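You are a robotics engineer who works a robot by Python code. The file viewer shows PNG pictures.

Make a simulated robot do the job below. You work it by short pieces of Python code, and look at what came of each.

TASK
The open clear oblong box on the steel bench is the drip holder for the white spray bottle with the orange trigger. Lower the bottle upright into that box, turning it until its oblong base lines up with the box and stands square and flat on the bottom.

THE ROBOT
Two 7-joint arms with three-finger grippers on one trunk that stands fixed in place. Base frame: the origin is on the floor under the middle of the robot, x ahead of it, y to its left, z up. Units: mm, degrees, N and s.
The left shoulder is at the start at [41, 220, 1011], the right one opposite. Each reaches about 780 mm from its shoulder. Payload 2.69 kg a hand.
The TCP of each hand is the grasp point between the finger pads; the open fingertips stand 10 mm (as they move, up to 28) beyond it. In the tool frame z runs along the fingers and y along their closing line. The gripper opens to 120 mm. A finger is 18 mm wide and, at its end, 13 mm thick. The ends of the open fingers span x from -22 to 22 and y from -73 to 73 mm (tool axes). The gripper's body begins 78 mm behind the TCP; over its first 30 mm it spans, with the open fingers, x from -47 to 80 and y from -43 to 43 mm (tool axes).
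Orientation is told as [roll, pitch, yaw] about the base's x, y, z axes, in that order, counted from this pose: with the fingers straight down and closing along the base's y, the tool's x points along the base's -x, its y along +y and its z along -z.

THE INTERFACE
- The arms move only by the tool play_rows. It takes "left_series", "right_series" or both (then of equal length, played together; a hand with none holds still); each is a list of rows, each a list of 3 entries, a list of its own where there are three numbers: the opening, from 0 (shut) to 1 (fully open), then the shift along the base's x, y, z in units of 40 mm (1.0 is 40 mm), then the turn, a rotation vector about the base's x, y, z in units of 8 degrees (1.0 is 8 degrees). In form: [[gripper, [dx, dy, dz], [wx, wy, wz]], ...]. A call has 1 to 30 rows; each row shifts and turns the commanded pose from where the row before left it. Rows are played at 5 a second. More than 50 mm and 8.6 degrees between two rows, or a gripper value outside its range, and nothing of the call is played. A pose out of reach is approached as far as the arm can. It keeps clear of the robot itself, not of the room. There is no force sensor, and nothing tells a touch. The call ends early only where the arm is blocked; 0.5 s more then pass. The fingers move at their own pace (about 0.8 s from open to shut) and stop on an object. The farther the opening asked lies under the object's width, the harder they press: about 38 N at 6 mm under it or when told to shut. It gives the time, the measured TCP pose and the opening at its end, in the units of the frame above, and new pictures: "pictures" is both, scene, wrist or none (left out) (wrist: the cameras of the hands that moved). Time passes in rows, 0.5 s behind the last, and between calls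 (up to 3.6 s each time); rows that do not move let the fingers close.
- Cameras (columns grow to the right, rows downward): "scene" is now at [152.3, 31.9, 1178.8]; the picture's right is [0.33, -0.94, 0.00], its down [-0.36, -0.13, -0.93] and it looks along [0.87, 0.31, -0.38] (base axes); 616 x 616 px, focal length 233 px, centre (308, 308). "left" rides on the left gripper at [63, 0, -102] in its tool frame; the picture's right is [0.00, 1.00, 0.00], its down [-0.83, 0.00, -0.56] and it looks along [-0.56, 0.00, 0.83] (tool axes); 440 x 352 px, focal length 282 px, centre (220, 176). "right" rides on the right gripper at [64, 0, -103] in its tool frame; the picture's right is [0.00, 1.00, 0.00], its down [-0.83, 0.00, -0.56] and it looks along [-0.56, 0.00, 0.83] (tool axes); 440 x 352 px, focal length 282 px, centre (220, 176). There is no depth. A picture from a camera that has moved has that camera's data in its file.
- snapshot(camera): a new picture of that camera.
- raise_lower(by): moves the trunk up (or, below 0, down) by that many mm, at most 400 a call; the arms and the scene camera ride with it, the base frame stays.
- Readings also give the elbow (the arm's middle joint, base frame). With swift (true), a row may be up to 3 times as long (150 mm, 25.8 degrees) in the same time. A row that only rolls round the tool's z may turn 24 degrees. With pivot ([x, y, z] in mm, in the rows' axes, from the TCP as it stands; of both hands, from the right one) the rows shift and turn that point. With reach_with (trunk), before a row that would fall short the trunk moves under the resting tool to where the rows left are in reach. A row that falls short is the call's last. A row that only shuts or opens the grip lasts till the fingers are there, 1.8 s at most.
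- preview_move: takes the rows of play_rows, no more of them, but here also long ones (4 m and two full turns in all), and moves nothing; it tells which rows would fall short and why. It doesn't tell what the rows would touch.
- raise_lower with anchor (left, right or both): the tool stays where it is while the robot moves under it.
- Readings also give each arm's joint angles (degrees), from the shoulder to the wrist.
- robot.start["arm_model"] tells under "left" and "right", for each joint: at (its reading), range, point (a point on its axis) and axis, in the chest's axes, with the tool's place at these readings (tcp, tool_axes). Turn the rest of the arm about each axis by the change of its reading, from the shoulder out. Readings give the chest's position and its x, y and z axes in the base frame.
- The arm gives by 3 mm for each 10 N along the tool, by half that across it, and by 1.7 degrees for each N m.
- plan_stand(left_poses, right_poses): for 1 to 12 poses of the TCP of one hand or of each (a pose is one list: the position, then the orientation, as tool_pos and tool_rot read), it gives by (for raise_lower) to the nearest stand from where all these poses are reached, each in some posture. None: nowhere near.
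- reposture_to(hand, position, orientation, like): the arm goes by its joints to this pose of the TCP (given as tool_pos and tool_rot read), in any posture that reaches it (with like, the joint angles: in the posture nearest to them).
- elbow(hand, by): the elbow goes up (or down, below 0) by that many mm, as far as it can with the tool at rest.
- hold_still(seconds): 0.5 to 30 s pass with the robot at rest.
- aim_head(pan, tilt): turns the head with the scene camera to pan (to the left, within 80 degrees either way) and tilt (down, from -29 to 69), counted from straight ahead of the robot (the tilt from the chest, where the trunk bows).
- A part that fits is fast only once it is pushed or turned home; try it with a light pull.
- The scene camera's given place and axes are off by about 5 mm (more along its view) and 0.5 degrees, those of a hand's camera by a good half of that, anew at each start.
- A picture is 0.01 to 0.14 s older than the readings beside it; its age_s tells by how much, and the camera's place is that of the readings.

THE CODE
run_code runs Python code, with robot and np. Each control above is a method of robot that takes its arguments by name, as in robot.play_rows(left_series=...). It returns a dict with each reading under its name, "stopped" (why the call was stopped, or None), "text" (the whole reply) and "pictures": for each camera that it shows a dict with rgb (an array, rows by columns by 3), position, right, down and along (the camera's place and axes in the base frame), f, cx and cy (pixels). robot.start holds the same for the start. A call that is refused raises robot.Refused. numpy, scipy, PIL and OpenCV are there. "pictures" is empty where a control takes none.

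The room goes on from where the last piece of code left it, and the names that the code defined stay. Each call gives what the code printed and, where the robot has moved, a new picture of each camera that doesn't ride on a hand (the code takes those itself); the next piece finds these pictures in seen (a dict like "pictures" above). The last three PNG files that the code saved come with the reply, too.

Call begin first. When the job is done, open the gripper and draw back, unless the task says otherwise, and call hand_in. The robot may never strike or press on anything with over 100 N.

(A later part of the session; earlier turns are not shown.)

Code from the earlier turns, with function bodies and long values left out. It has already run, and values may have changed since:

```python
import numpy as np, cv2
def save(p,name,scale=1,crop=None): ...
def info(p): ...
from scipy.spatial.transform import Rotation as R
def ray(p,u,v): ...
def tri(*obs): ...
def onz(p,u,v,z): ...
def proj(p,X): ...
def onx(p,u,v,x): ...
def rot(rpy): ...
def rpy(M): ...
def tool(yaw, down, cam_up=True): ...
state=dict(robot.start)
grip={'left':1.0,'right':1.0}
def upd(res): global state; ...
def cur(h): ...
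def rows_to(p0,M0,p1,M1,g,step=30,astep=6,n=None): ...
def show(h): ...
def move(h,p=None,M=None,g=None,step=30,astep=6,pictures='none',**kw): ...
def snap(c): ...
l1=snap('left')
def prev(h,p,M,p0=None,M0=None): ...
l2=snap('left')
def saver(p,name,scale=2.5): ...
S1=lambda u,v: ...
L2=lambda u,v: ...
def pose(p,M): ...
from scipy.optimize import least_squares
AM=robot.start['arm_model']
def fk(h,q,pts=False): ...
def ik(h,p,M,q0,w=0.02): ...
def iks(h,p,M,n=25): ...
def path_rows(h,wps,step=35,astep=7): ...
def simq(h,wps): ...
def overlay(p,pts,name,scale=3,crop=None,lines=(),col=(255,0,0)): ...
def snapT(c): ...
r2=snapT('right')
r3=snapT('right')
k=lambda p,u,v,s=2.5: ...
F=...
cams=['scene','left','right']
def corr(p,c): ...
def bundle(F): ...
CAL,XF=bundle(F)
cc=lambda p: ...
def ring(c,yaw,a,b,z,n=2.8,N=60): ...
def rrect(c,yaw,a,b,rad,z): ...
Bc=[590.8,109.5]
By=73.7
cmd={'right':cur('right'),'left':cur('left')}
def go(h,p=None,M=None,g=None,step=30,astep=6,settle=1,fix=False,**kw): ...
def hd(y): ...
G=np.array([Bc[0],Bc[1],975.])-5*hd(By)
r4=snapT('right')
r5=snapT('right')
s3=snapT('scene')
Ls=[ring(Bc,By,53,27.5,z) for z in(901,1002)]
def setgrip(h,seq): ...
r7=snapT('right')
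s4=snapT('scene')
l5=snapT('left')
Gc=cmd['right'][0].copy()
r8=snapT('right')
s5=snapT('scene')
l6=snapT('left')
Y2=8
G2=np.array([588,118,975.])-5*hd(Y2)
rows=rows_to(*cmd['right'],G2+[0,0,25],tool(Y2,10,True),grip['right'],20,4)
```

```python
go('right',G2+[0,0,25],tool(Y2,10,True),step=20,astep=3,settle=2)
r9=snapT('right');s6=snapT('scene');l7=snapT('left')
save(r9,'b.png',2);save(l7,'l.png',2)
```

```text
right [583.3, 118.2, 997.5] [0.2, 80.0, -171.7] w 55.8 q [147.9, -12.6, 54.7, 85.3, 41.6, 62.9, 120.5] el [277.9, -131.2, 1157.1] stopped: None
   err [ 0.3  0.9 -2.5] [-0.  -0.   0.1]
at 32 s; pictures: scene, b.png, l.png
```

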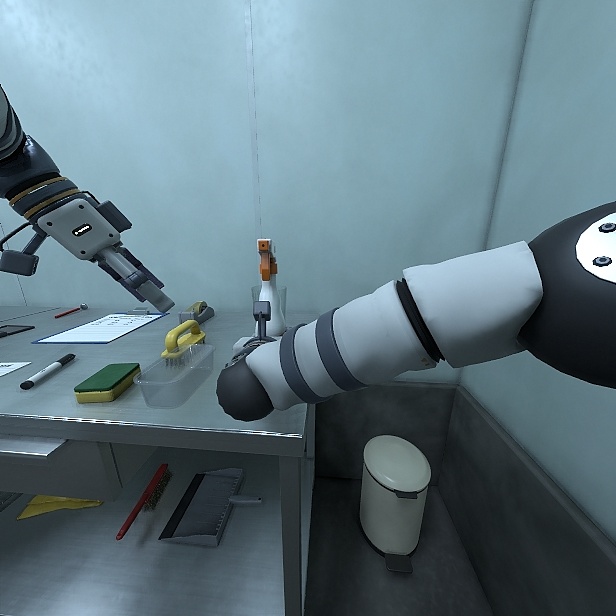

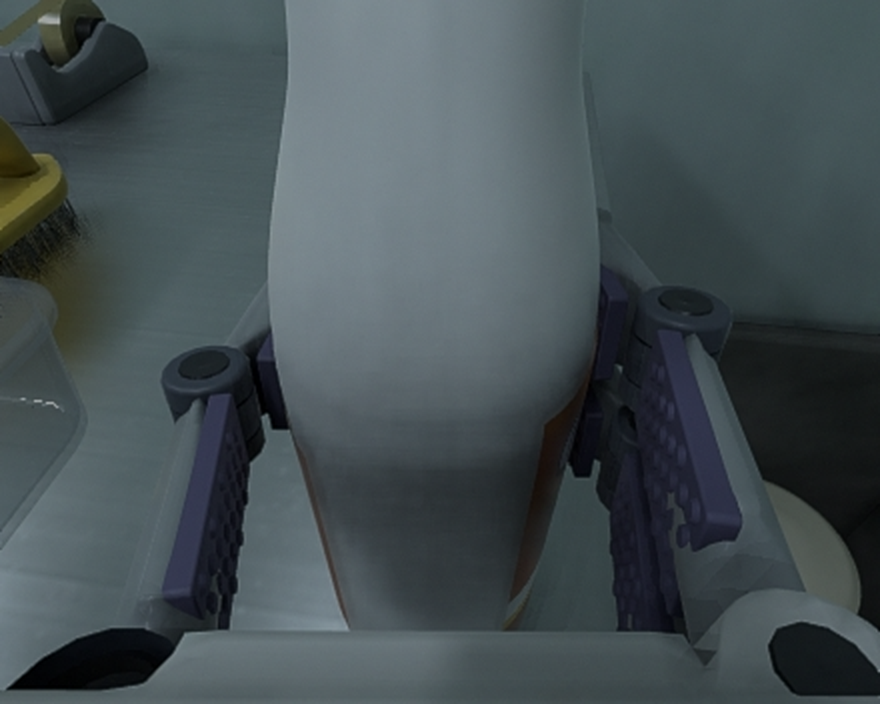

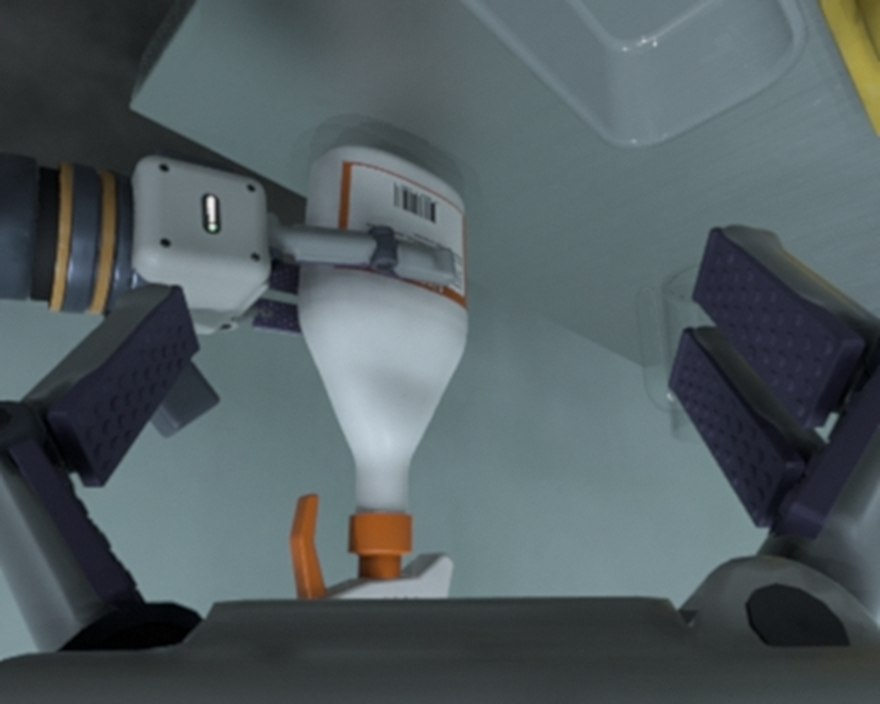

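```python
go('right',G2+[0,0,6],step=6)
go('right',G2+[0,0,2],step=2)
go('right',G2+[0,0,-0.5],step=1.5)
l8=snapT('left');save(l8,'l.png',2);r10=snapT('right')
print(np.abs(r10['rgb'][150:300,150:290].astype(float)-r9['rgb'][150:300,150:290]).mean())
```

```text
right [582.5, 119.5, 979.4] [0.3, 79.8, -172.1] w 55.8 q [145.7, -13.7, 53.7, 85.4, 40.0, 64.5, 122.5] el [281.5, -126.0, 1148.8] stopped: None
   err [-0.5  2.2 -1.6] [-0.1  0.2 -0.4]
right [583.9, 119.8, 976.4] [0.2, 79.8, -172.2] w 55.8 q [145.2, -13.9, 53.4, 85.1, 39.6, 64.5, 122.7] el [283.3, -127.7, 1149.0] stopped: None
   err [ 0.9  2.5 -0.6] [-0.1  0.2 -0.4]
right [584.3, 120.0, 974.5] [0.3, 80.1, -172.2] w 55.8 q [145.0, -13.9, 53.2, 85.0, 39.3, 64.6, 123.0] el [284.2, -127.7, 1147.6] stopped: None
   err [1.3 2.7 0. ] [-0.  -0.1 -0.5]
9.771761904761904
at 35 s; pictures: scene, l.png
```

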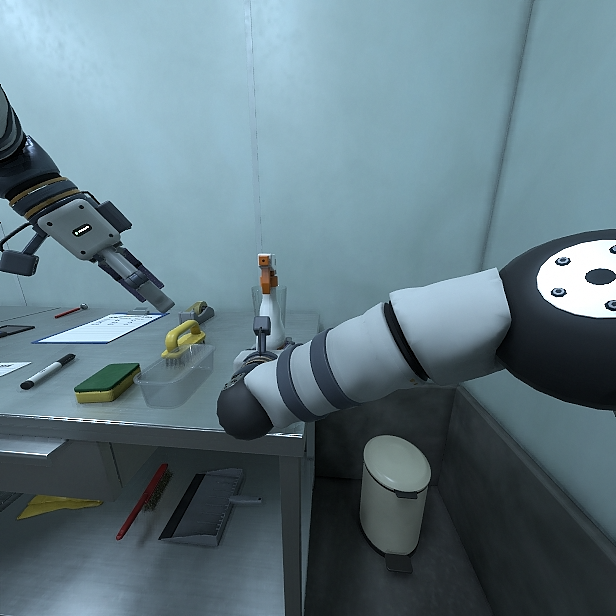

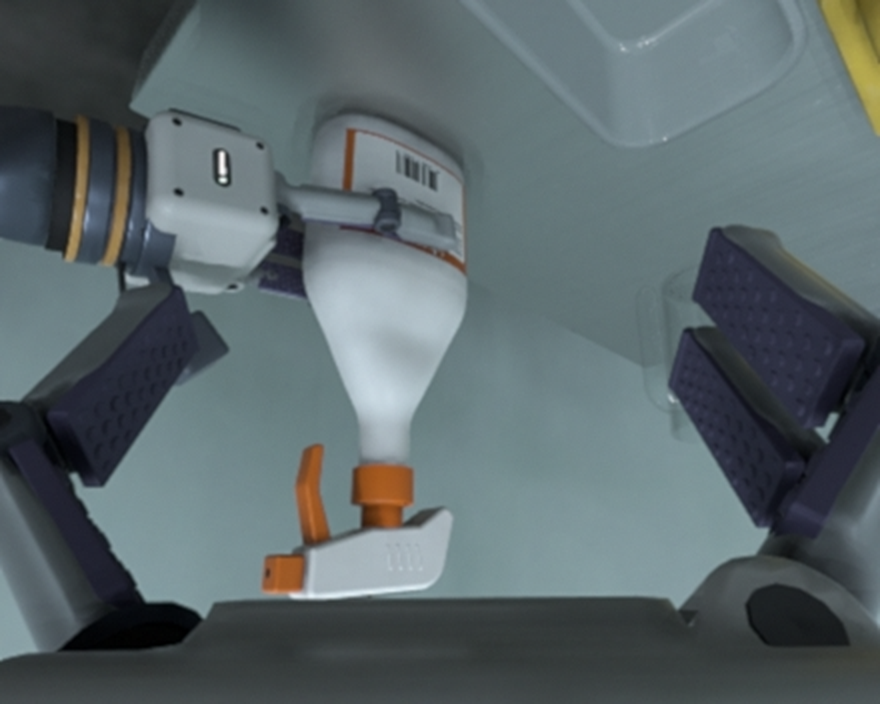

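```python
go('right',G2+[0,0,-1.5],step=1.5)
setgrip('right',[0.45,0.5,0.55,0.62,0.7,0.85,1.0,1.0])
r11=snapT('right');l9=snapT('left');save(l9,'l.png',2);save(r11,'r.png',2)
wps=[(G2-50*hd(Y2)+[0,0,5],tool(Y2+4,10,True)),(G2-100*hd(Y2+4)+[0,0,15],tool(Y2+18,10,True)),([470,-40,1030],tool(50,10,True))]
simq('right',wps)
print(robot.preview_move(right_series=path_rows('right',wps,20,5))['text'])
```

```text
right [584.0, 119.8, 974.5] [0.3, 80.1, -172.1] w 55.8 q [145.0, -13.9, 53.2, 85.1, 39.3, 64.6, 122.9] el [284.2, -127.7, 1147.6] stopped: None
   err [1.  2.5 1. ] [-0.  -0.1 -0.4]
right [583.0, 119.0, 972.9] [0.3, 80.0, -172.1] w 119.9 q [144.9, -13.9, 53.2, 85.3, 39.2, 64.8, 123.2] el [282.9, -128.8, 1147.6] stopped: None
[151.  -9.  56. 101.  36.  69. 128.] 0.0 el [ 273. -151. 1174.]
[155.   2.  56. 119.  23.  64. 132.] 0.0 el [ 267. -209. 1196.]
[159.  49.  48. 129. -10.  17. 126.] 0.0 el [ 196. -427. 1148.]
every row is in reach
at 39 s; pictures: scene, l.png, r.png
```

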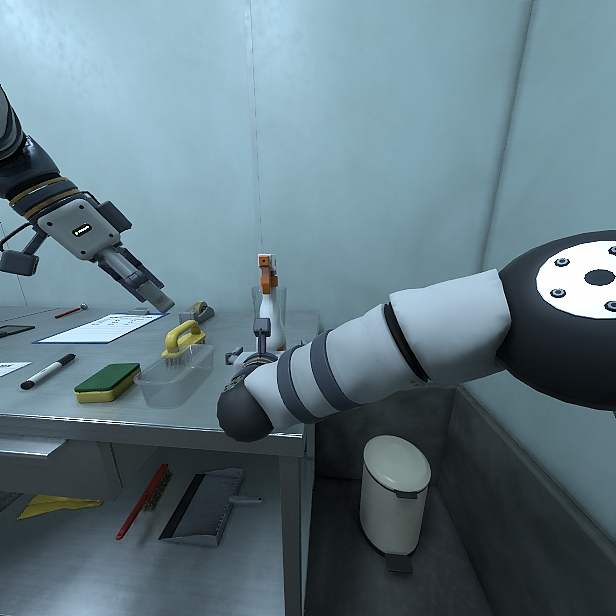

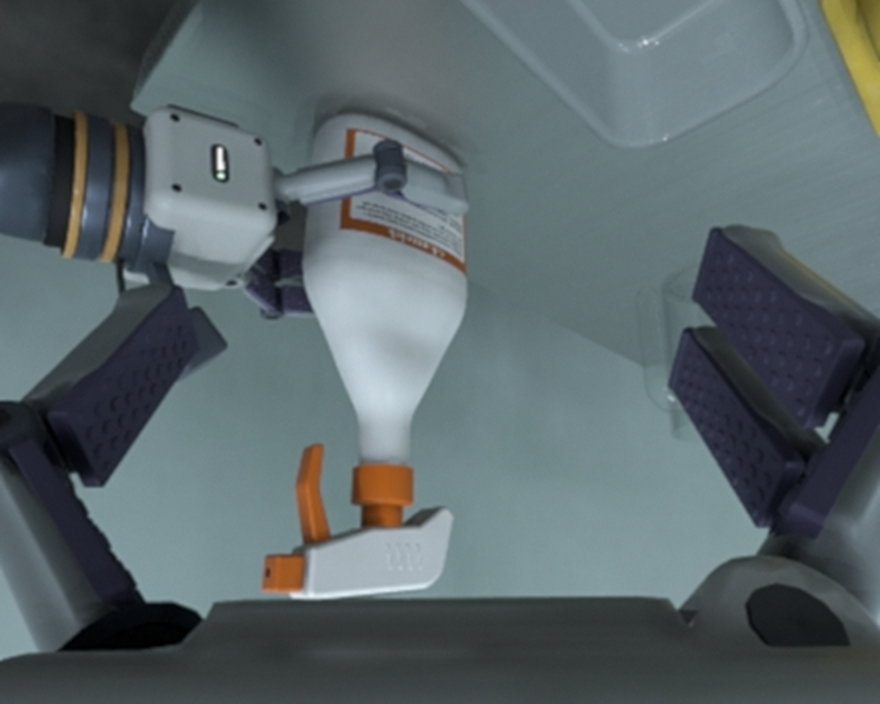

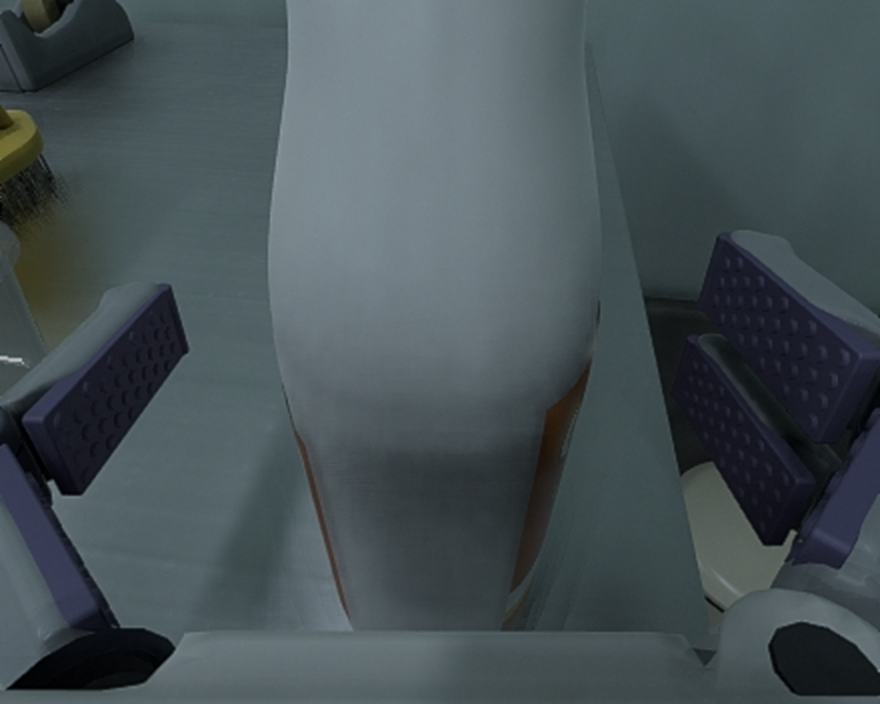

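```python
go('right',*wps[0],step=12,settle=0)
go('right',*wps[1],step=15,astep=4,settle=0)
r12=snapT('right')
go('right',[500,-50,1030],tool(55,10,True),step=25,astep=5)
go('right',[560,-90,1060],tool(80,10,True),step=25,astep=5)
r13=snapT('right');l10=snapT('left');s7=snapT('scene');save(r13,'r.png',2.5);save(l10,'l.png',2.5);save(r12,'r2.png',2.5)
```

```text
right [532.7, 110.9, 978.1] [-0.3, 80.2, -168.8] w 119.9 q [149.9, -9.4, 56.2, 100.9, 36.3, 70.0, 128.0] el [274.1, -144.3, 1169.9] stopped: None
   err [-0.8  0.6 -1.9] [ 0.1 -0.2 -0.5]
right [485.4, 96.1, 989.9] [0.5, 80.3, -154.1] w 119.9 q [154.0, 2.4, 56.4, 118.9, 23.0, 65.1, 131.3] el [270.2, -207.5, 1193.0] stopped: None
   err [ 0.2 -0.4 -0.1] [ 0.1 -0.3 -0.6]
right [501.7, -48.5, 1028.7] [0.2, 80.3, -125.2] w 119.9 q [146.5, 51.9, 57.8, 117.5, -19.6, 3.8, 127.5] el [211.5, -436.1, 1114.7] stopped: None
   err [ 1.7  1.5 -1.3] [ 0.2 -0.2 -0.4]
right [561.9, -88.3, 1059.6] [-1.1, 80.2, -101.3] w 119.9 q [119.9, 41.5, 91.3, 67.1, -14.7, -57.1, 108.0] el [274.9, -393.7, 1051.0] stopped: None
   err [ 1.9  1.7 -0.4] [ 0.2  0.1 -0.2]
at 45 s; pictures: scene, r.png, l.png, r2.png
```

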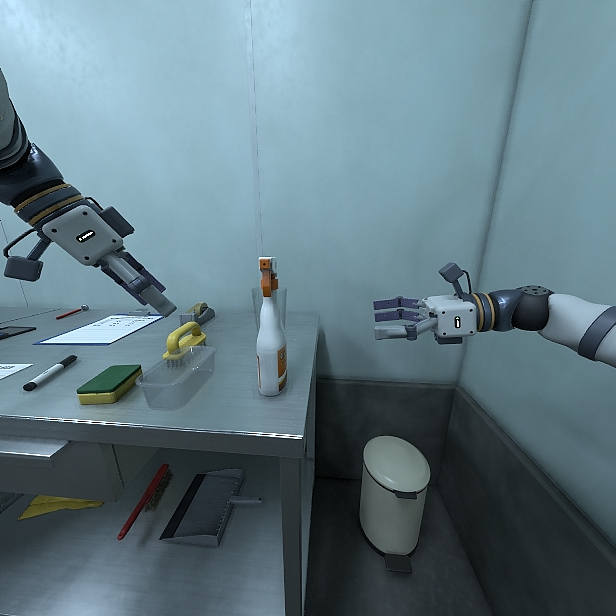

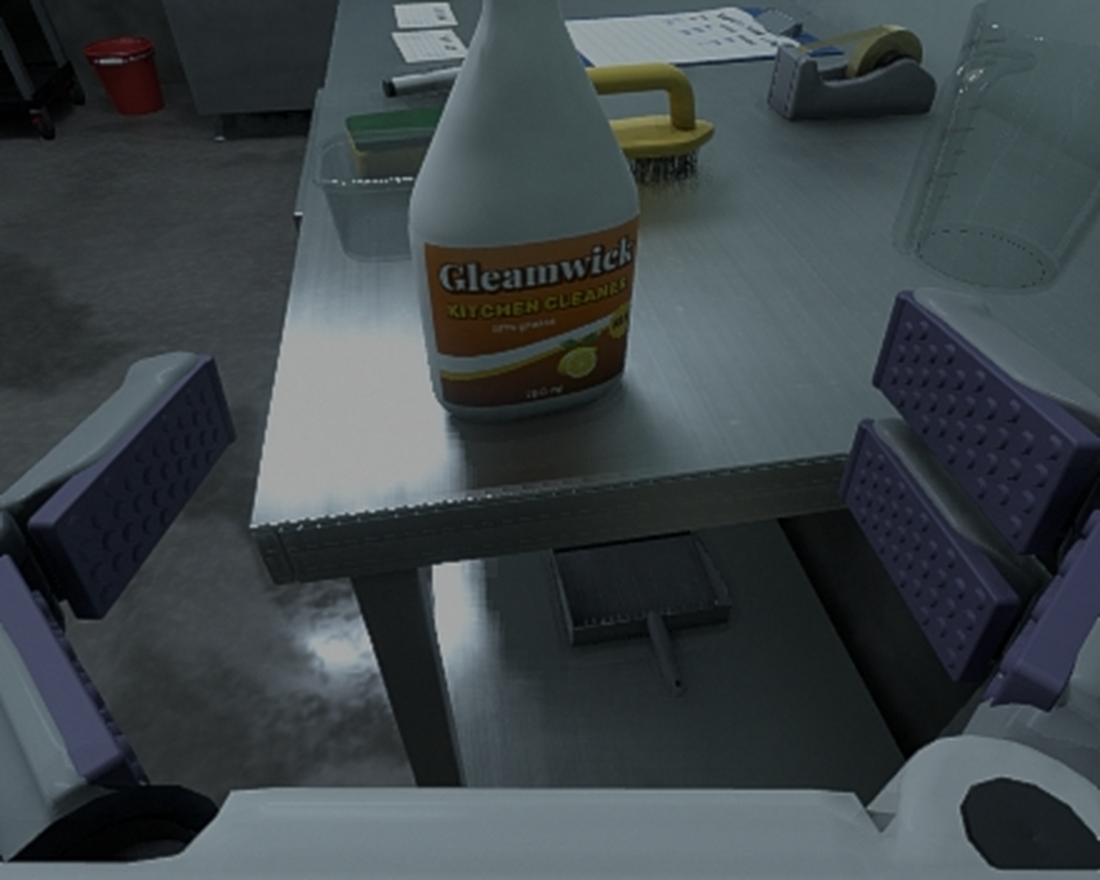

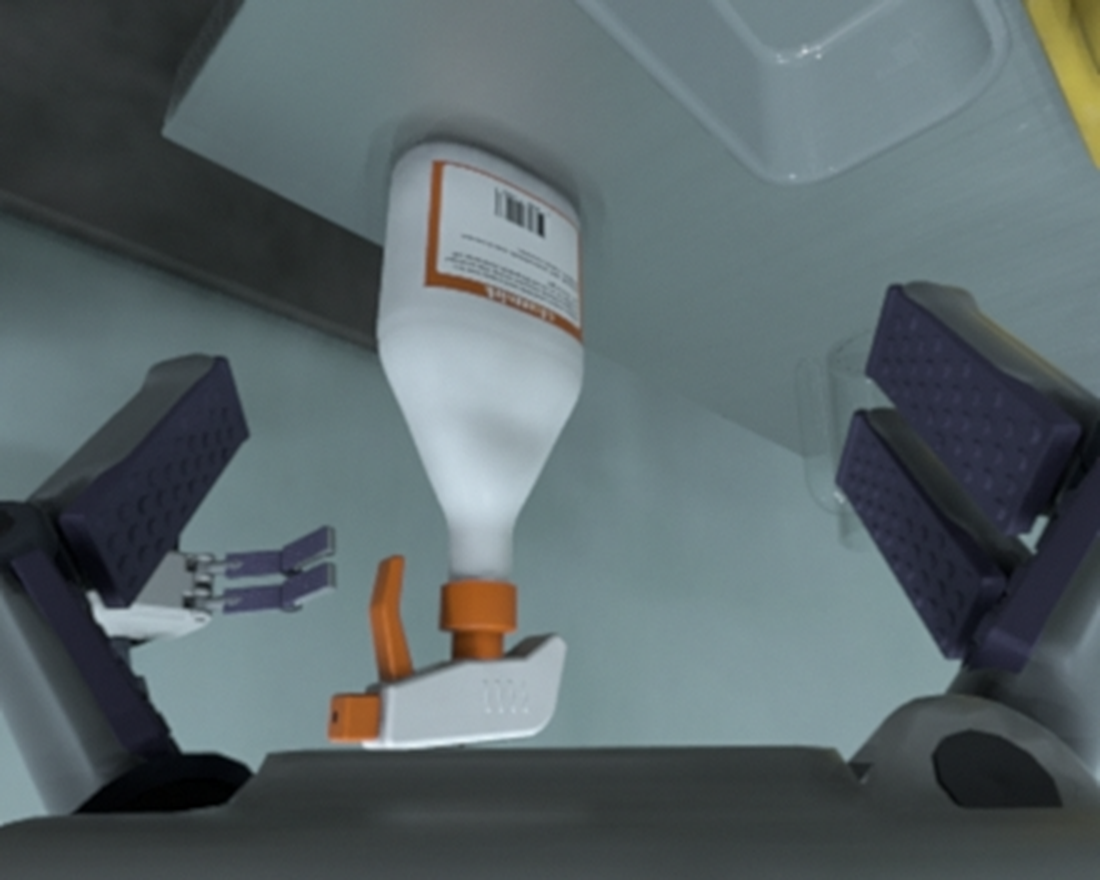

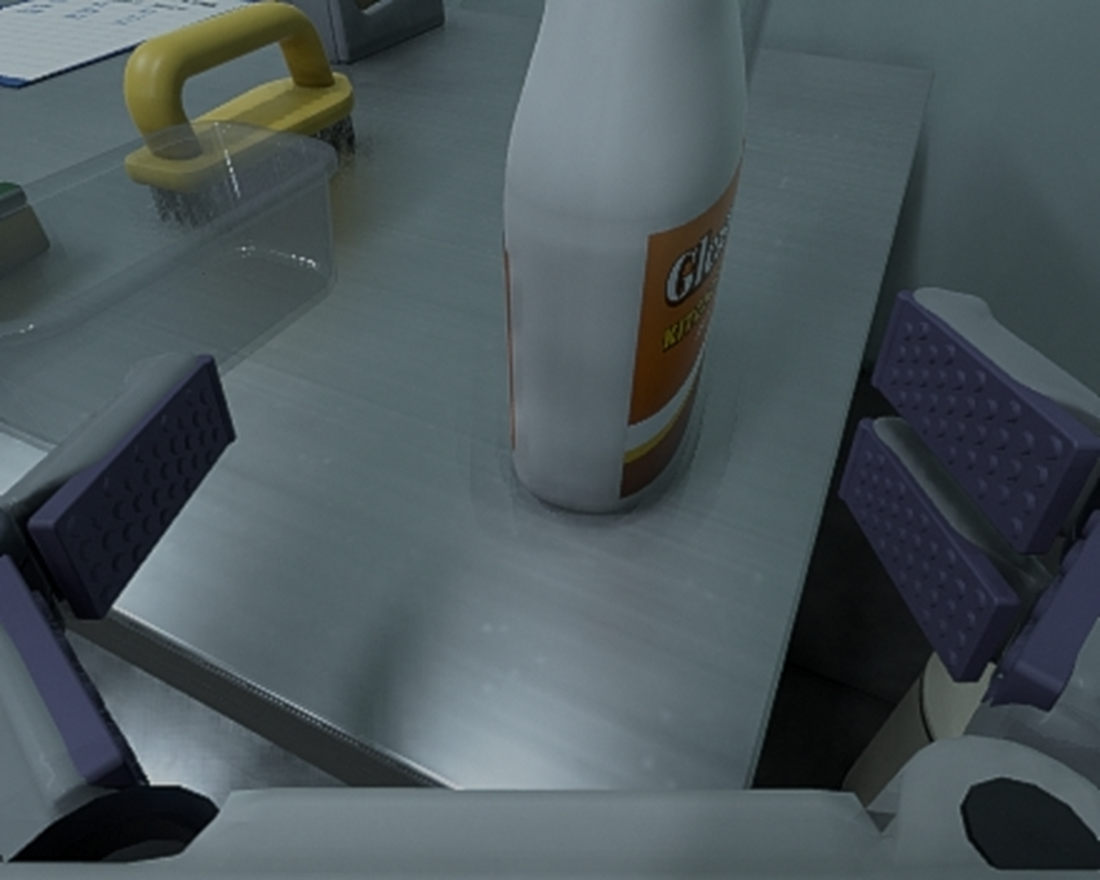

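```python
qL=np.array(state['left_joint angles'])
pA=np.array([470,400,1140.]);MA=tool(-10,50,False)
simq('left',[(pA,MA)])
qa,e=ik('left',pA,MA,qL,0.05);print(qa.round(0),e)
pB=np.array([540,370,1130.]);MB=tool(0,25,True)
qb,e=ik('left',pB,MB,np.array([135,65,70,115,25,50,80.]),0.05);print(qb.round(0),e)
for t in np.linspace(0,1,11):
    p,M,P=fk('left',qa+(qb-qa)*t,True);print(round(t,1),p.round(0),M[:,2].round(2),'el',P[3].round(0),'wr',P[5].round(0))
print(robot.preview_move(left_series=path_rows('left',[(pA,MA),(pB,tool(0,25,False))]))['text'])
upd(robot.aim_head(pan=55,tilt=15))
```

```text
[169. -11. -72.  82.  72. -85. -74.] 0.0 el [ 201.  193. 1257.]
[170. -11. -71.  82.  71. -84. -74.] 0.019250405213222604
[151.  71.  84. 103.  74.  63.  36.] 0.14217965346936295
0.0 [ 470.  400. 1140.] [ 0.63 -0.11 -0.77] el [ 199.  194. 1258.] wr [ 331.  425. 1309.]
0.1 [ 518.  407. 1061.] [ 0.65 -0.18 -0.74] el [ 213.  232. 1250.] wr [ 375.  447. 1224.]
0.2 [556. 391. 991.] [ 0.67 -0.23 -0.7 ] el [ 223.  268. 1238.] wr [ 408.  443. 1146.]
0.3 [584. 359. 939.] [ 0.7  -0.27 -0.66] el [ 228.  302. 1223.] wr [ 430.  419. 1085.]
0.4 [604. 320. 912.] [ 0.73 -0.29 -0.62] el [ 230.  334. 1206.] wr [ 443.  384. 1048.]
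0.5 [618. 283. 911.] [ 0.77 -0.29 -0.57] el [ 226.  364. 1188.] wr [ 450.  348. 1037.]
0.6 [626. 259. 934.] [ 0.8  -0.27 -0.53] el [ 218.  393. 1170.] wr [ 449.  319. 1051.]
0.7 [625. 254. 975.] [ 0.84 -0.24 -0.5 ] el [ 205.  420. 1151.] wr [ 441.  306. 1084.]
0.8 [ 613.  272. 1028.] [ 0.87 -0.18 -0.46] el [ 187.  445. 1132.] wr [ 422.  311. 1130.]
0.9 [ 586.  312. 1082.] [ 0.89 -0.1  -0.44] el [ 164.  468. 1111.] wr [ 389.  334. 1178.]
1.0 [ 540.  370. 1130.] [ 0.91  0.   -0.42] el [ 135.  487. 1091.] wr [ 340.  370. 1223.]
every row is in reach
at 47 s; pictures: scene
```

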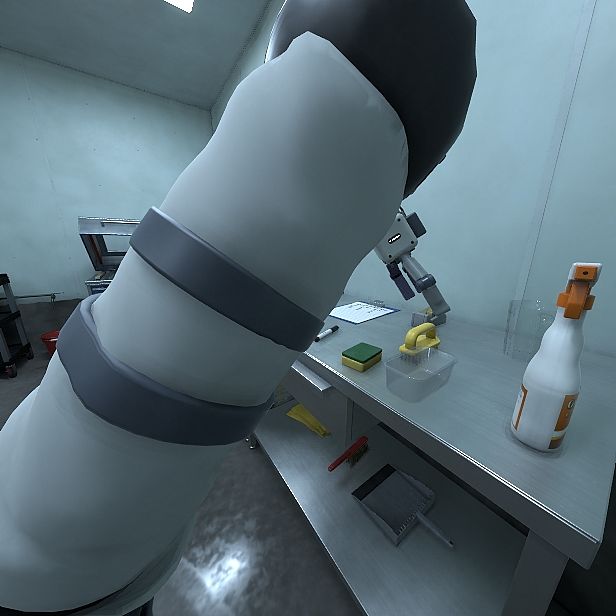

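```python
def ik_q3(h,p,M,q0,q3):
    rg=np.array(AM[h]['range']);idx=[0,1,3,4,5,6]
    def full(x): q=np.zeros(7);q[idx]=x;q[2]=q3;return q
    def f(x):
        a,b=fk(h,full(x));return np.r_[a-p,3*R.from_matrix(b@M.T).as_rotvec(degrees=True)]
    s=least_squares(f,np.clip(np.array(q0)[idx],rg[idx,0]+.5,rg[idx,1]-.5),bounds=(rg[idx,0],rg[idx,1]))
    return full(s.x),np.linalg.norm(s.fun)
for pS,MS in[(np.array([640,400,1100.]),tool(0,15,False)),(np.array([620,420,1090.]),tool(0,30,False))]:
    simq('left',[(pS,MS)])
    q=qL.copy()
    for q3 in range(-80,91,20):
        q,e=ik_q3('left',pS,MS,q,q3);print(q.round(0),round(e,1),fk('left',q,True)[2][3].round(0))
    print(robot.preview_move(left_series=path_rows('left',[(pS,MS)]))['text'])
```

```text
[157.  -9. -52.  85. 124. -51. -99.] 0.0 el [ 254.  199. 1212.]
[138. -17. -80.  85. 137. -67. -83.] 0.0 [ 296.  164. 1142.]
[152. -12. -60.  85. 127. -56. -95.] 0.0 [ 267.  185. 1194.]
[ 164.   -2.  -40.   85.  118.  -42. -107.] 0.0 [ 231.  231. 1235.]
[ 170.   14.  -20.   82.  109.  -25. -119.] 13.9 [ 206.  302. 1241.]
[ 170.   30.    0.   76.   84.  -10. -113.] 26.4 [ 193.  367. 1216.]
[ 170.   45.   20.   82.   71.    8. -119.] 13.9 [ 172.  420. 1183.]
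[ 164.   56.   40.   85.   70.   23. -131.] 0.0 [ 162.  453. 1143.]
[ 152.   62.   60.   85.   67.   31. -138.] 0.0 [ 169.  466. 1109.]
[ 138.   64.   80.   85.   64.   37. -144.] 0.0 [ 178.  470. 1080.]
every row is in reach
[156.  -6. -59.  76.  99. -56. -77.] 0.0 el [ 256.  213. 1211.]
[143. -11. -80.  76. 115. -70. -72.] 0.0 [ 289.  192. 1165.]
[156.  -7. -60.  76.  99. -56. -77.] 0.0 [ 257.  212. 1210.]
[167.   3. -40.  76.  81. -41. -77.] 0.0 [ 221.  252. 1242.]
[170.  17. -20.  68.  43. -32. -56.] 16.0 [ 204.  314. 1238.]
[170.  29.   0.  63.   1. -31. -30.] 23.2 [ 195.  362. 1218.]
[170.  41.  20.  68. -41. -31.  -4.] 16.0 [ 178.  406. 1194.]
[167.  53.  40.  76. -76. -38.  17.] 0.0 [ 163.  444. 1157.]
[156.  59.  60.  76. -88. -46.  19.] 0.0 [ 172.  457. 1126.]
[143.  61.  80.  76. -96. -53.  19.] 0.0 [ 182.  462. 1098.]
every row is in reach
at 47 s; pictures: scene
```

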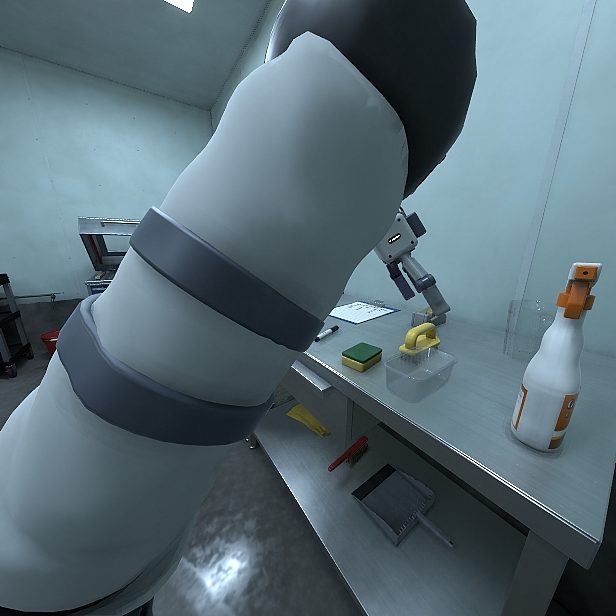

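```python
pS=np.array([700,420,1150.]);MS=tool(0,10,False)
simq('left',[(pS,MS)])
q=qL.copy();Q={}
for q3 in range(-80,91,20):
    q,e=ik_q3('left',pS,MS,q,q3);Q[q3]=q;print(q.round(0),round(e,1),fk('left',q,True)[2][3].round(0))
for t in np.linspace(0,1,9):
    p,M,P=fk('left',Q[-60]+(Q[60]-Q[-60])*t,True);print(round(t,1),p.round(0),M[:,2].round(2),M[:,0].round(2),'el',P[3].round(0),'wr',P[5].round(0))
print(robot.preview_move(left_series=path_rows('left',[([520,400,1150],tool(-10,45,False)),(pS,MS)]))['text'])
```

```text
[151.   1. -51.  59. 117. -43. -86.] 0.0 el [ 273.  249. 1188.]
[137.  -5. -80.  59. 136. -56. -74.] 0.0 [ 303.  224. 1141.]
[147.  -1. -60.  59. 123. -47. -83.] 0.0 [ 283.  238. 1175.]
[155.   5. -40.  59. 108. -37. -90.] 0.0 [ 260.  267. 1201.]
[161.  15. -20.  59.  91. -25. -94.] 0.0 [ 239.  306. 1211.]
[163.  26.   0.  59.  64. -13. -86.] 0.0 [ 223.  348. 1204.]
[161.  36.  20.  59.  -9.  -8. -31.] 0.0 [ 215.  383. 1183.]
[155.  43.  40.  59. -66. -14.  10.] 0.0 [ 215.  408. 1156.]
[147.  48.  60.  59. -86. -22.  17.] 0.0 [ 219.  422. 1129.]
[137.  50.  80.  59. -98. -29.  16.] 0.0 [ 227.  428. 1102.]
0.0 [ 700.  420. 1150.] [ 0.98  0.   -0.17] [-0.17 -0.   -0.98] el [ 283.  238. 1175.] wr [ 483.  420. 1188.]
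0.1 [ 692.  420. 1035.] [ 0.89 -0.04 -0.46] [-0.46 -0.13 -0.88] el [ 284.  265. 1169.] wr [ 496.  430. 1135.]
0.2 [673. 403. 954.] [ 0.76 -0.11 -0.64] [-0.65 -0.18 -0.74] el [ 282.  290. 1162.] wr [ 506.  427. 1095.]
0.4 [659. 381. 908.] [ 0.66 -0.16 -0.74] [-0.75 -0.16 -0.64] el [ 278.  314. 1155.] wr [ 514.  416. 1071.]
0.5 [657. 363. 896.] [ 0.62 -0.17 -0.77] [-0.79 -0.1  -0.61] el [ 272.  337. 1149.] wr [ 520.  402. 1065.]
0.6 [669. 355. 916.] [ 0.66 -0.16 -0.73] [-0.75 -0.05 -0.66] el [ 263.  358. 1144.] wr [ 523.  391. 1077.]
0.8 [689. 360. 967.] [ 0.77 -0.13 -0.63] [-0.63 -0.02 -0.77] el [ 251.  380. 1139.] wr [ 519.  389. 1105.]
0.9 [ 704.  381. 1047.] [ 0.9  -0.08 -0.44] [-0.44 -0.   -0.9 ] el [ 237.  401. 1134.] wr [ 507.  398. 1144.]
1.0 [ 700.  420. 1150.] [ 0.98  0.   -0.17] [-0.17 -0.   -0.98] el [ 219.  422. 1129.] wr [ 483.  420. 1188.]
every row is in reach
at 47 s; pictures: scene
```

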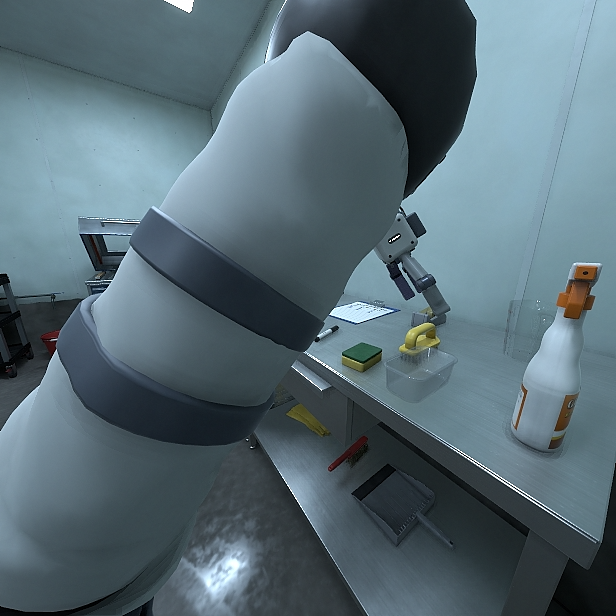

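```python
pS=np.array([700,430,1180.]);MS=tool(5,0,False)
simq('left',[(pS,MS)])
q=np.array([147,0,-60,59,125,-45,-90.]);Q={}
for q3 in range(-60,81,20):
    q,e=ik_q3('left',pS,MS,q,q3);Q[q3]=q;print(q.round(0),round(e,1),fk('left',q,True)[2][3].round(0), fk('left',(q+Q[q3-20])/2)[0].round(0) if q3>-60 else '')
wl=[([520,400,1160],tool(-10,45,False)),(pS,MS)]
print(robot.preview_move(left_series=path_rows('left',wl))['text'])
```

```text
[ 151.   -1.  -51.   63.  136.  -39. -101.] 0.0 el [ 273.  238. 1190.]
[147.  -4. -60.  63. 140. -43. -95.] 0.0 [ 283.  226. 1176.] 
[ 156.    3.  -40.   63.  131.  -34. -109.] 0.0 [ 259.  257. 1204.] [ 699.  436. 1176.]
[ 162.   14.  -20.   63.  126.  -24. -126.] 0.0 [ 236.  300. 1216.] [ 700.  434. 1175.]
[ 164.   26.    0.   63.  129.  -13. -150.] 0.0 [ 219.  347. 1208.] [ 701.  432. 1176.]
[ 161.   36.   20.   60.  132.   -4. -172.] 7.0 [ 214.  386. 1182.] [ 703.  428. 1177.]
[ 156.   44.   40.   63.   44.   10. -101.] 0.0 [ 211.  411. 1156.] [ 703.  417. 1162.]
[ 147.   49.   60.   63.   54.   17. -124.] 0.0 [ 216.  426. 1126.] [ 702.  427. 1180.]
[ 137.   52.   80.   63.   54.   23. -137.] 0.0 [ 224.  432. 1099.] [ 701.  427. 1180.]
every row is in reach
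at 47 s; pictures: scene
```

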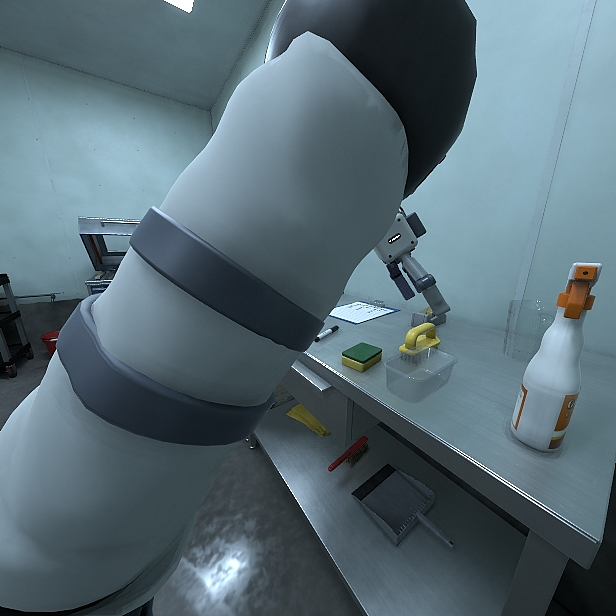

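```python
upd(robot.aim_head(pan=20,tilt=15))
MS=tool(5,3,False)
cmd['left']=cur('left')
go('left',*wl[0],settle=0);go('left',pS,MS)
q=np.array(state['left_joint angles'])
for q3 in(-25,0,35,65):
    q,e=ik_q3('left',pS,MS,q if q3!=35 else np.array([156,44,35,63,44,10,-101.]),q3)
    print('aim',q.round(0),round(e,1))
    try:
        res=upd(robot.reposture_to(hand='left',position=pS.tolist(),orientation=rpy(MS).tolist(),like=q.tolist()));show('left')
    except robot.Refused as ex:
        print('refused',ex);break
    if res['stopped']: break
cmd['left']=cur('left')
```

```text
left [520.4, 400.1, 1162.2] [-0.1, -44.8, -10.3] w 120.1 q [161.4, -7.2, -78.5, 68.4, 84.4, -88.4, -67.7] el [232.9, 212.1, 1234.2] stopped: None
   err [0.4 0.1 2.2] [-0.   0.2 -0.4]
left [701.6, 430.0, 1179.6] [7.7, -86.9, -3.2] w 120.1 q [146.7, -3.6, -64.2, 59.8, 133.5, -43.6, -86.2] el [287.6, 225.5, 1169.1] stopped: None
   err [ 1.6  0.  -0.4] [ 0.4  0.1 -0.5]
aim [ 162.   11.  -25.   61.  115.  -24. -110.] 0.0
left [699.8, 429.1, 1180.3] [2.7, -86.9, 2.5] w 120.1 q [162.2, 10.5, -26.1, 60.6, 114.7, -24.0, -108.6] el [242.6, 284.4, 1213.0] stopped: None
aim [ 165.   25.    0.   60.  107.   -9. -128.] 0.0
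left [700.1, 429.3, 1179.9] [2.8, -86.8, 2.2] w 120.1 q [165.2, 23.0, -3.8, 60.5, 108.1, -11.4, -125.6] el [221.6, 336.4, 1209.7] stopped: None
aim [ 159.   41.   35.   60.   72.    9. -124.] 0.0
left [700.0, 430.3, 1178.3] [-0.4, -86.8, 5.5] w 120.1 q [158.7, 41.9, 36.0, 60.5, 71.9, 9.8, -124.6] el [212.3, 404.0, 1162.4] stopped: None
aim [ 146.   49.   65.   61.   66.   21. -139.] 0.0
left [699.8, 430.3, 1178.4] [2.4, -86.7, 2.8] w 120.1 q [147.0, 48.5, 61.8, 60.7, 66.6, 19.8, -137.6] el [219.4, 420.5, 1129.4] stopped: None
at 58 s; pictures: scene
```

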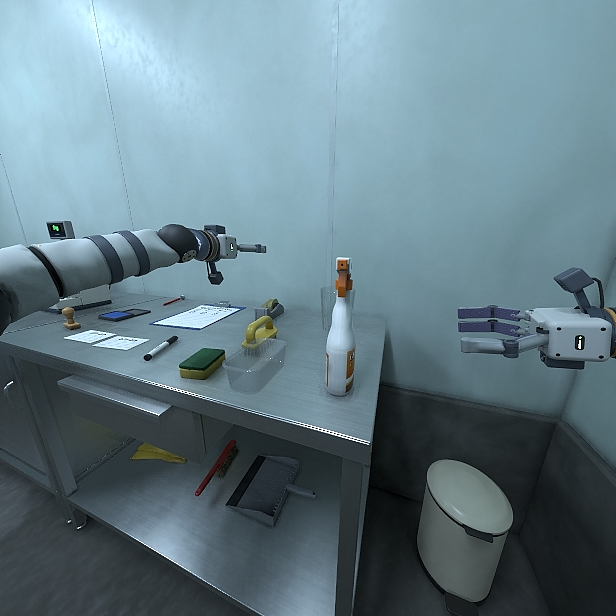

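```python
cmd['left']=(pS.copy(),MS.copy())
def rollz(M,a): return M@R.from_euler('z',a,degrees=True).as_matrix()
go('left',None,rollz(MS,-90),astep=8,settle=0);go('left',None,rollz(MS,-180),astep=8)
wl=[([560,330,1120],tool(0,25,True)),([535,300,1040],tool(0,30,True))]
simq('left',wl);print(robot.preview_move(left_series=path_rows('left',wl))['text'])
```

```text
left [699.2, 430.1, 1180.8] [-87.0, 0.1, 94.8] w 120.1 q [138.6, 50.7, 81.2, 60.5, 63.9, 26.4, -56.9] el [226.0, 425.9, 1101.2] stopped: None
   err [-0.8  0.1  0.8] [-0.1 -0.  -0.2]
left [701.7, 430.3, 1179.1] [5.7, 86.9, -169.7] w 120.1 q [130.1, 50.3, 99.3, 59.9, 59.6, 32.3, 26.2] el [240.7, 426.7, 1075.4] stopped: None
   err [ 1.7  0.3 -0.9] [-0.3  0.1 -0.4]
[138.  65.  99. 103.  67.  68.  41.] 0.0 el [ 175.  472. 1076.]
[133.  69.  96. 117.  62.  69.  53.] 0.0 el [ 166.  481. 1057.]
every row is in reach
at 64 s; pictures: scene
```

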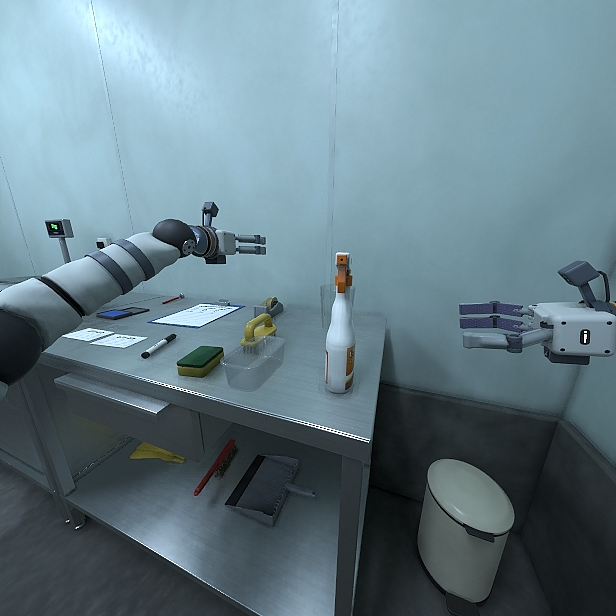

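```python
go('left',*wl[0],settle=0);go('left',[545,300,1045],tool(0,35,True),settle=2)
l11=snapT('left');save(l11,'a.png',2.5)
go('left',[505,300,1015],tool(0,15,True),step=15,astep=4,settle=2)
l12=snapT('left');save(l12,'b.png',2.5)
```

```text
left [559.9, 329.6, 1118.7] [-0.3, 65.4, -180.0] w 120.1 q [135.6, 64.8, 101.4, 103.2, 65.9, 68.6, 41.3] el [175.1, 472.1, 1074.2] stopped: None
   err [-0.1 -0.4 -1.3] [ 0.1 -0.4  0.3]
left [545.2, 301.5, 1044.5] [-0.2, 55.2, -180.0] w 120.1 q [132.7, 64.5, 97.4, 109.8, 67.5, 72.9, 47.8] el [180.6, 473.1, 1065.0] stopped: None
   err [ 0.2  1.5 -0.5] [ 0.1 -0.2  0.2]
left [505.6, 300.0, 1012.8] [0.4, 74.9, -179.4] w 120.1 q [123.1, 79.9, 93.4, 134.4, 34.6, 60.0, 70.4] el [118.3, 501.1, 1023.9] stopped: None
   err [ 0.6  0.  -2.2] [-0.1  0.1  0.2]
at 69 s; pictures: scene, a.png, b.png
```

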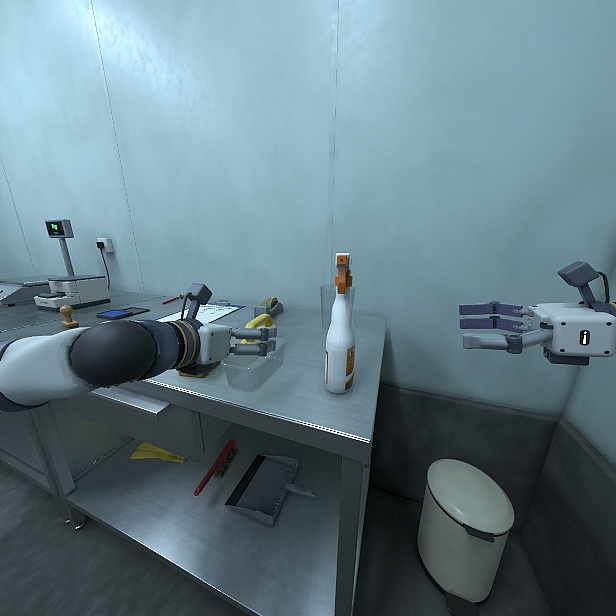

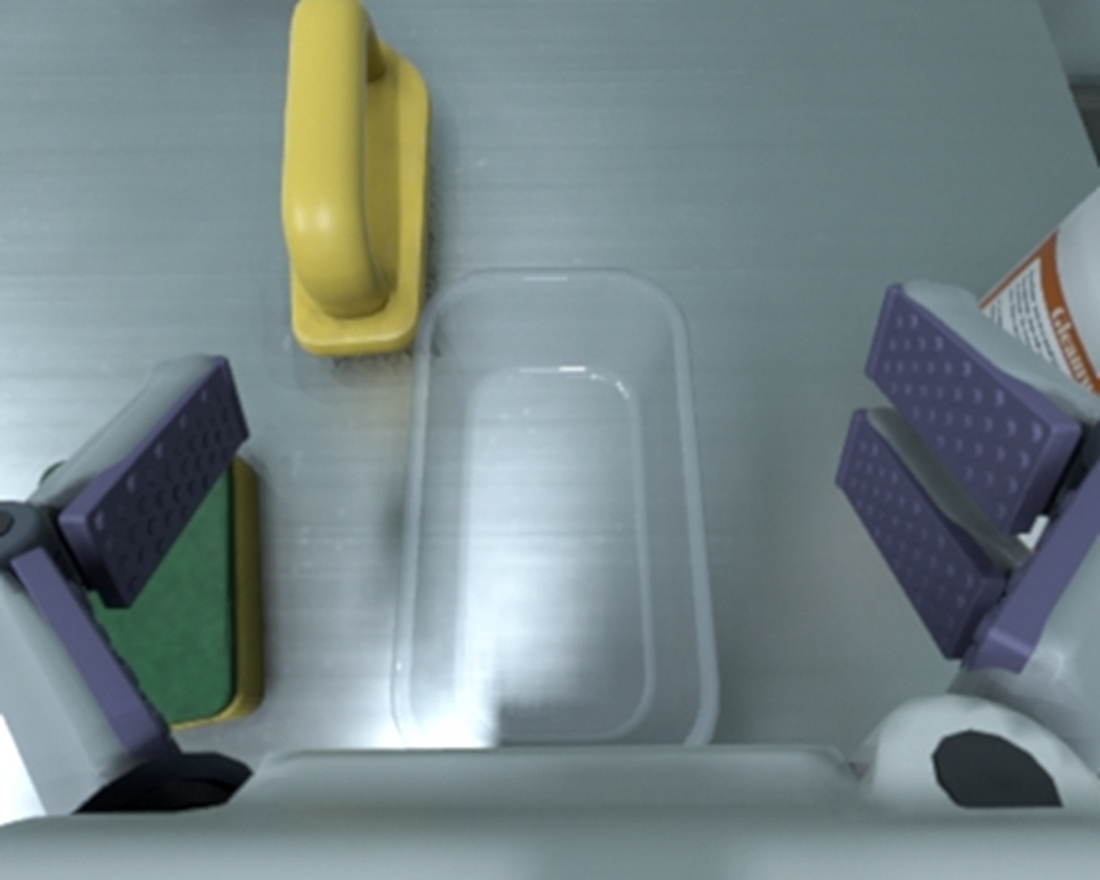

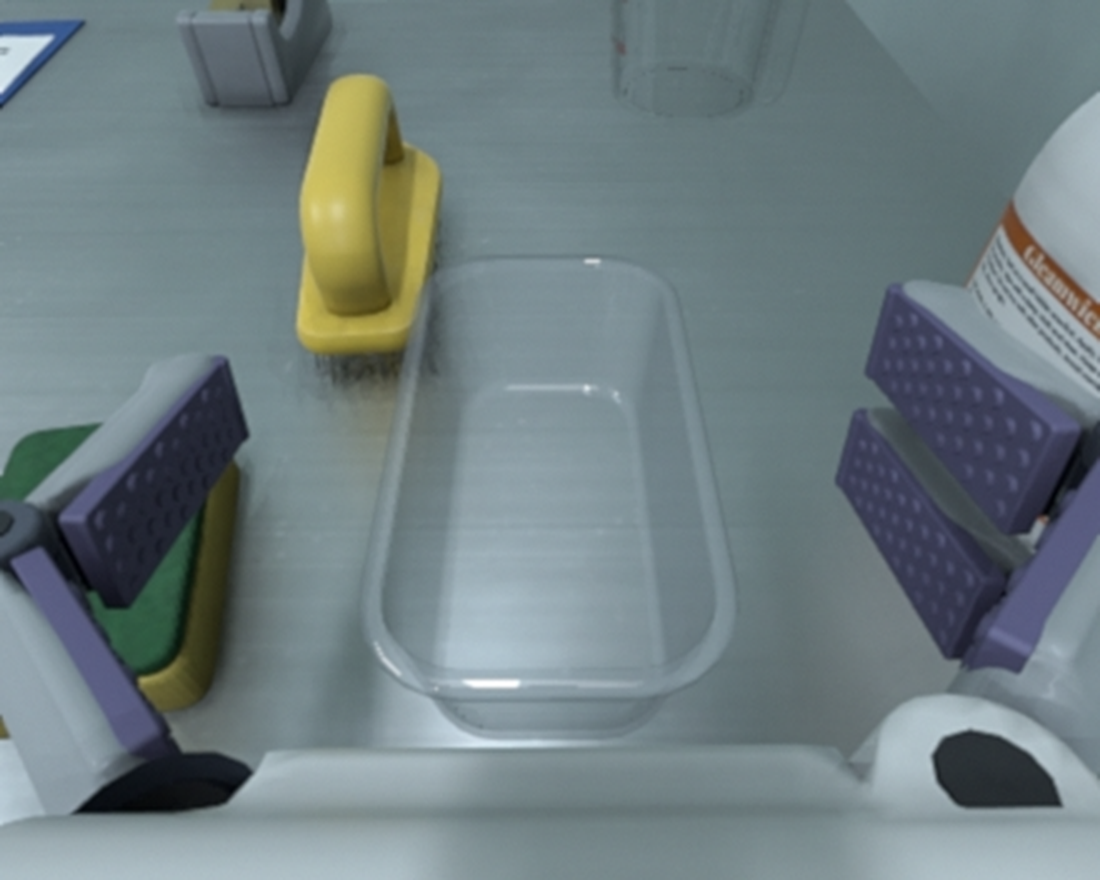

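```python
c5=lambda u,v:(l1,150+u/5,90+v/5)
c6=lambda u,v:(r2,20+u/6,55+v/6)
rimobs=[k(l12,*x) for x in[(362,600),(386,450),(413,320),(737,600),(711,450),(686,320),(540,255),(550,699)]]+\
 [k(l11,*x) for x in[(390,680),(401,520),(414,350),(720,680),(706,520),(691,350),(550,267)]]+\
 [c5(*x) for x in[(107,290),(134,540),(160,740),(603,290),(582,540),(360,168),(360,825)]]+\
 [c6(*x) for x in[(105,345),(878,215),(700,117),(520,160),(300,243)]]+\
 [k(r7,52,145,2),k(r7,200,84,2),k(r5,83,125,2),k(r12,337,160),k(r12,225,123),k(r12,60,168),k(r3,253,245)]+\
 [k(l2,795,183),k(l2,660,92),k(l2,900,143),k(l2,1010,35)]
def dist2(p,curve,u,v):
    uv=proj(p,curve);a=uv[:-1];d=uv[1:]-a;q=np.array([u,v])
    t=np.clip(((q-a)*d).sum(1)/np.maximum((d*d).sum(1),1e-9),0,1);e=a+d*t[:,None]-q;i=np.argmin((e*e).sum(1))
    return np.sign(d[i,0]*e[i,1]-d[i,1]*e[i,0])*np.linalg.norm(e[i])
names=list(F)
def f(x):
    C=dict(zip(cams,x[:18].reshape(3,6)));b=x[18:25];X=x[25:].reshape(-1,3);e=[]
    cache={}
    def cp(p):
        if id(p) not in cache: cache[id(p)]=corr(p,C[p['cam']])
        return cache[id(p)]
    cv=rrect(b[:2],b[2],b[3],b[4],b[5],b[6])
    e+=[dist2(cp(p),cv,u,v)/0.7 for p,u,v in rimobs]
    for n,Xi in zip(names,X):
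        for p,u,v in F[n]: e+=list((proj(cp(p),Xi)-[u,v])/0.7)
    e+=list(C['scene']/[4,4,7,.5,.5,.5])+list(C['left']/[2.5,2.5,4,.3,.3,.3])+list(C['right']/[2.5,2.5,4,.3,.3,.3])
    return np.array(e)
x0=np.r_[np.concatenate([CAL[c] for c in cams]),557,299,0,82,44,25,960,np.concatenate([XF[n] for n in names])]
s=least_squares(f,x0,loss='soft_l1',max_nfev=40)
CAL=dict(zip(cams,s.x[:18].reshape(3,6)));BX=s.x[18:25];XF=dict(zip(names,s.x[25:].reshape(-1,3)))
print({c:CAL[c].round(2) for c in cams});print('box',BX.round(1));print((s.fun[:len(rimobs)]*.7).round(1));print(XF['corner'].round(1),XF['collar'].round(1))
Lb=[rrect(BX[:2],*BX[2:]),rrect(BX[:2],BX[2],70,33,18,900)]
overlay(cc(l12),[],'a.png',4,(120,80,320,310),Lb);overlay(cc(l11),[],'b.png',4,(120,80,320,310),Lb)
overlay(cc(r7),[],'c.png',6,(10,20,160,150),Lb)
```

```text
{'scene': array([ 1.72,  4.67, -3.22, -0.38, -0.21, -0.07]), 'left': array([ 0.05, -0.75, -9.63, -0.1 ,  0.11,  0.52]), 'right': array([-0.08,  0.13, -2.97,  0.27,  0.32, -0.12])}
box [ 5.576e+02  2.996e+02 -3.000e-01  8.210e+01  4.560e+01  2.910e+01
  9.581e+02]
[ 0.9 -0.3  0.3  0.3 -0.2 -0.5 -0.4 -0.1 -0.6 -0.6 -0.4 -0.1  0.  -0.1
  0.3  0.7  1.   1.3  1.2  0.5  0.8 -0.4 -0.6 -0.3 -0.8 -1.3  0.1  0.4
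  0.3 -0.3 -1.2  1.3 -0.3 -0.7  0.6 -1.7  0.3  0. ]
[451.3  41.8 897.7] [ 590.9  110.  1115.7]
at 69 s; pictures: a.png, b.png, c.png
```

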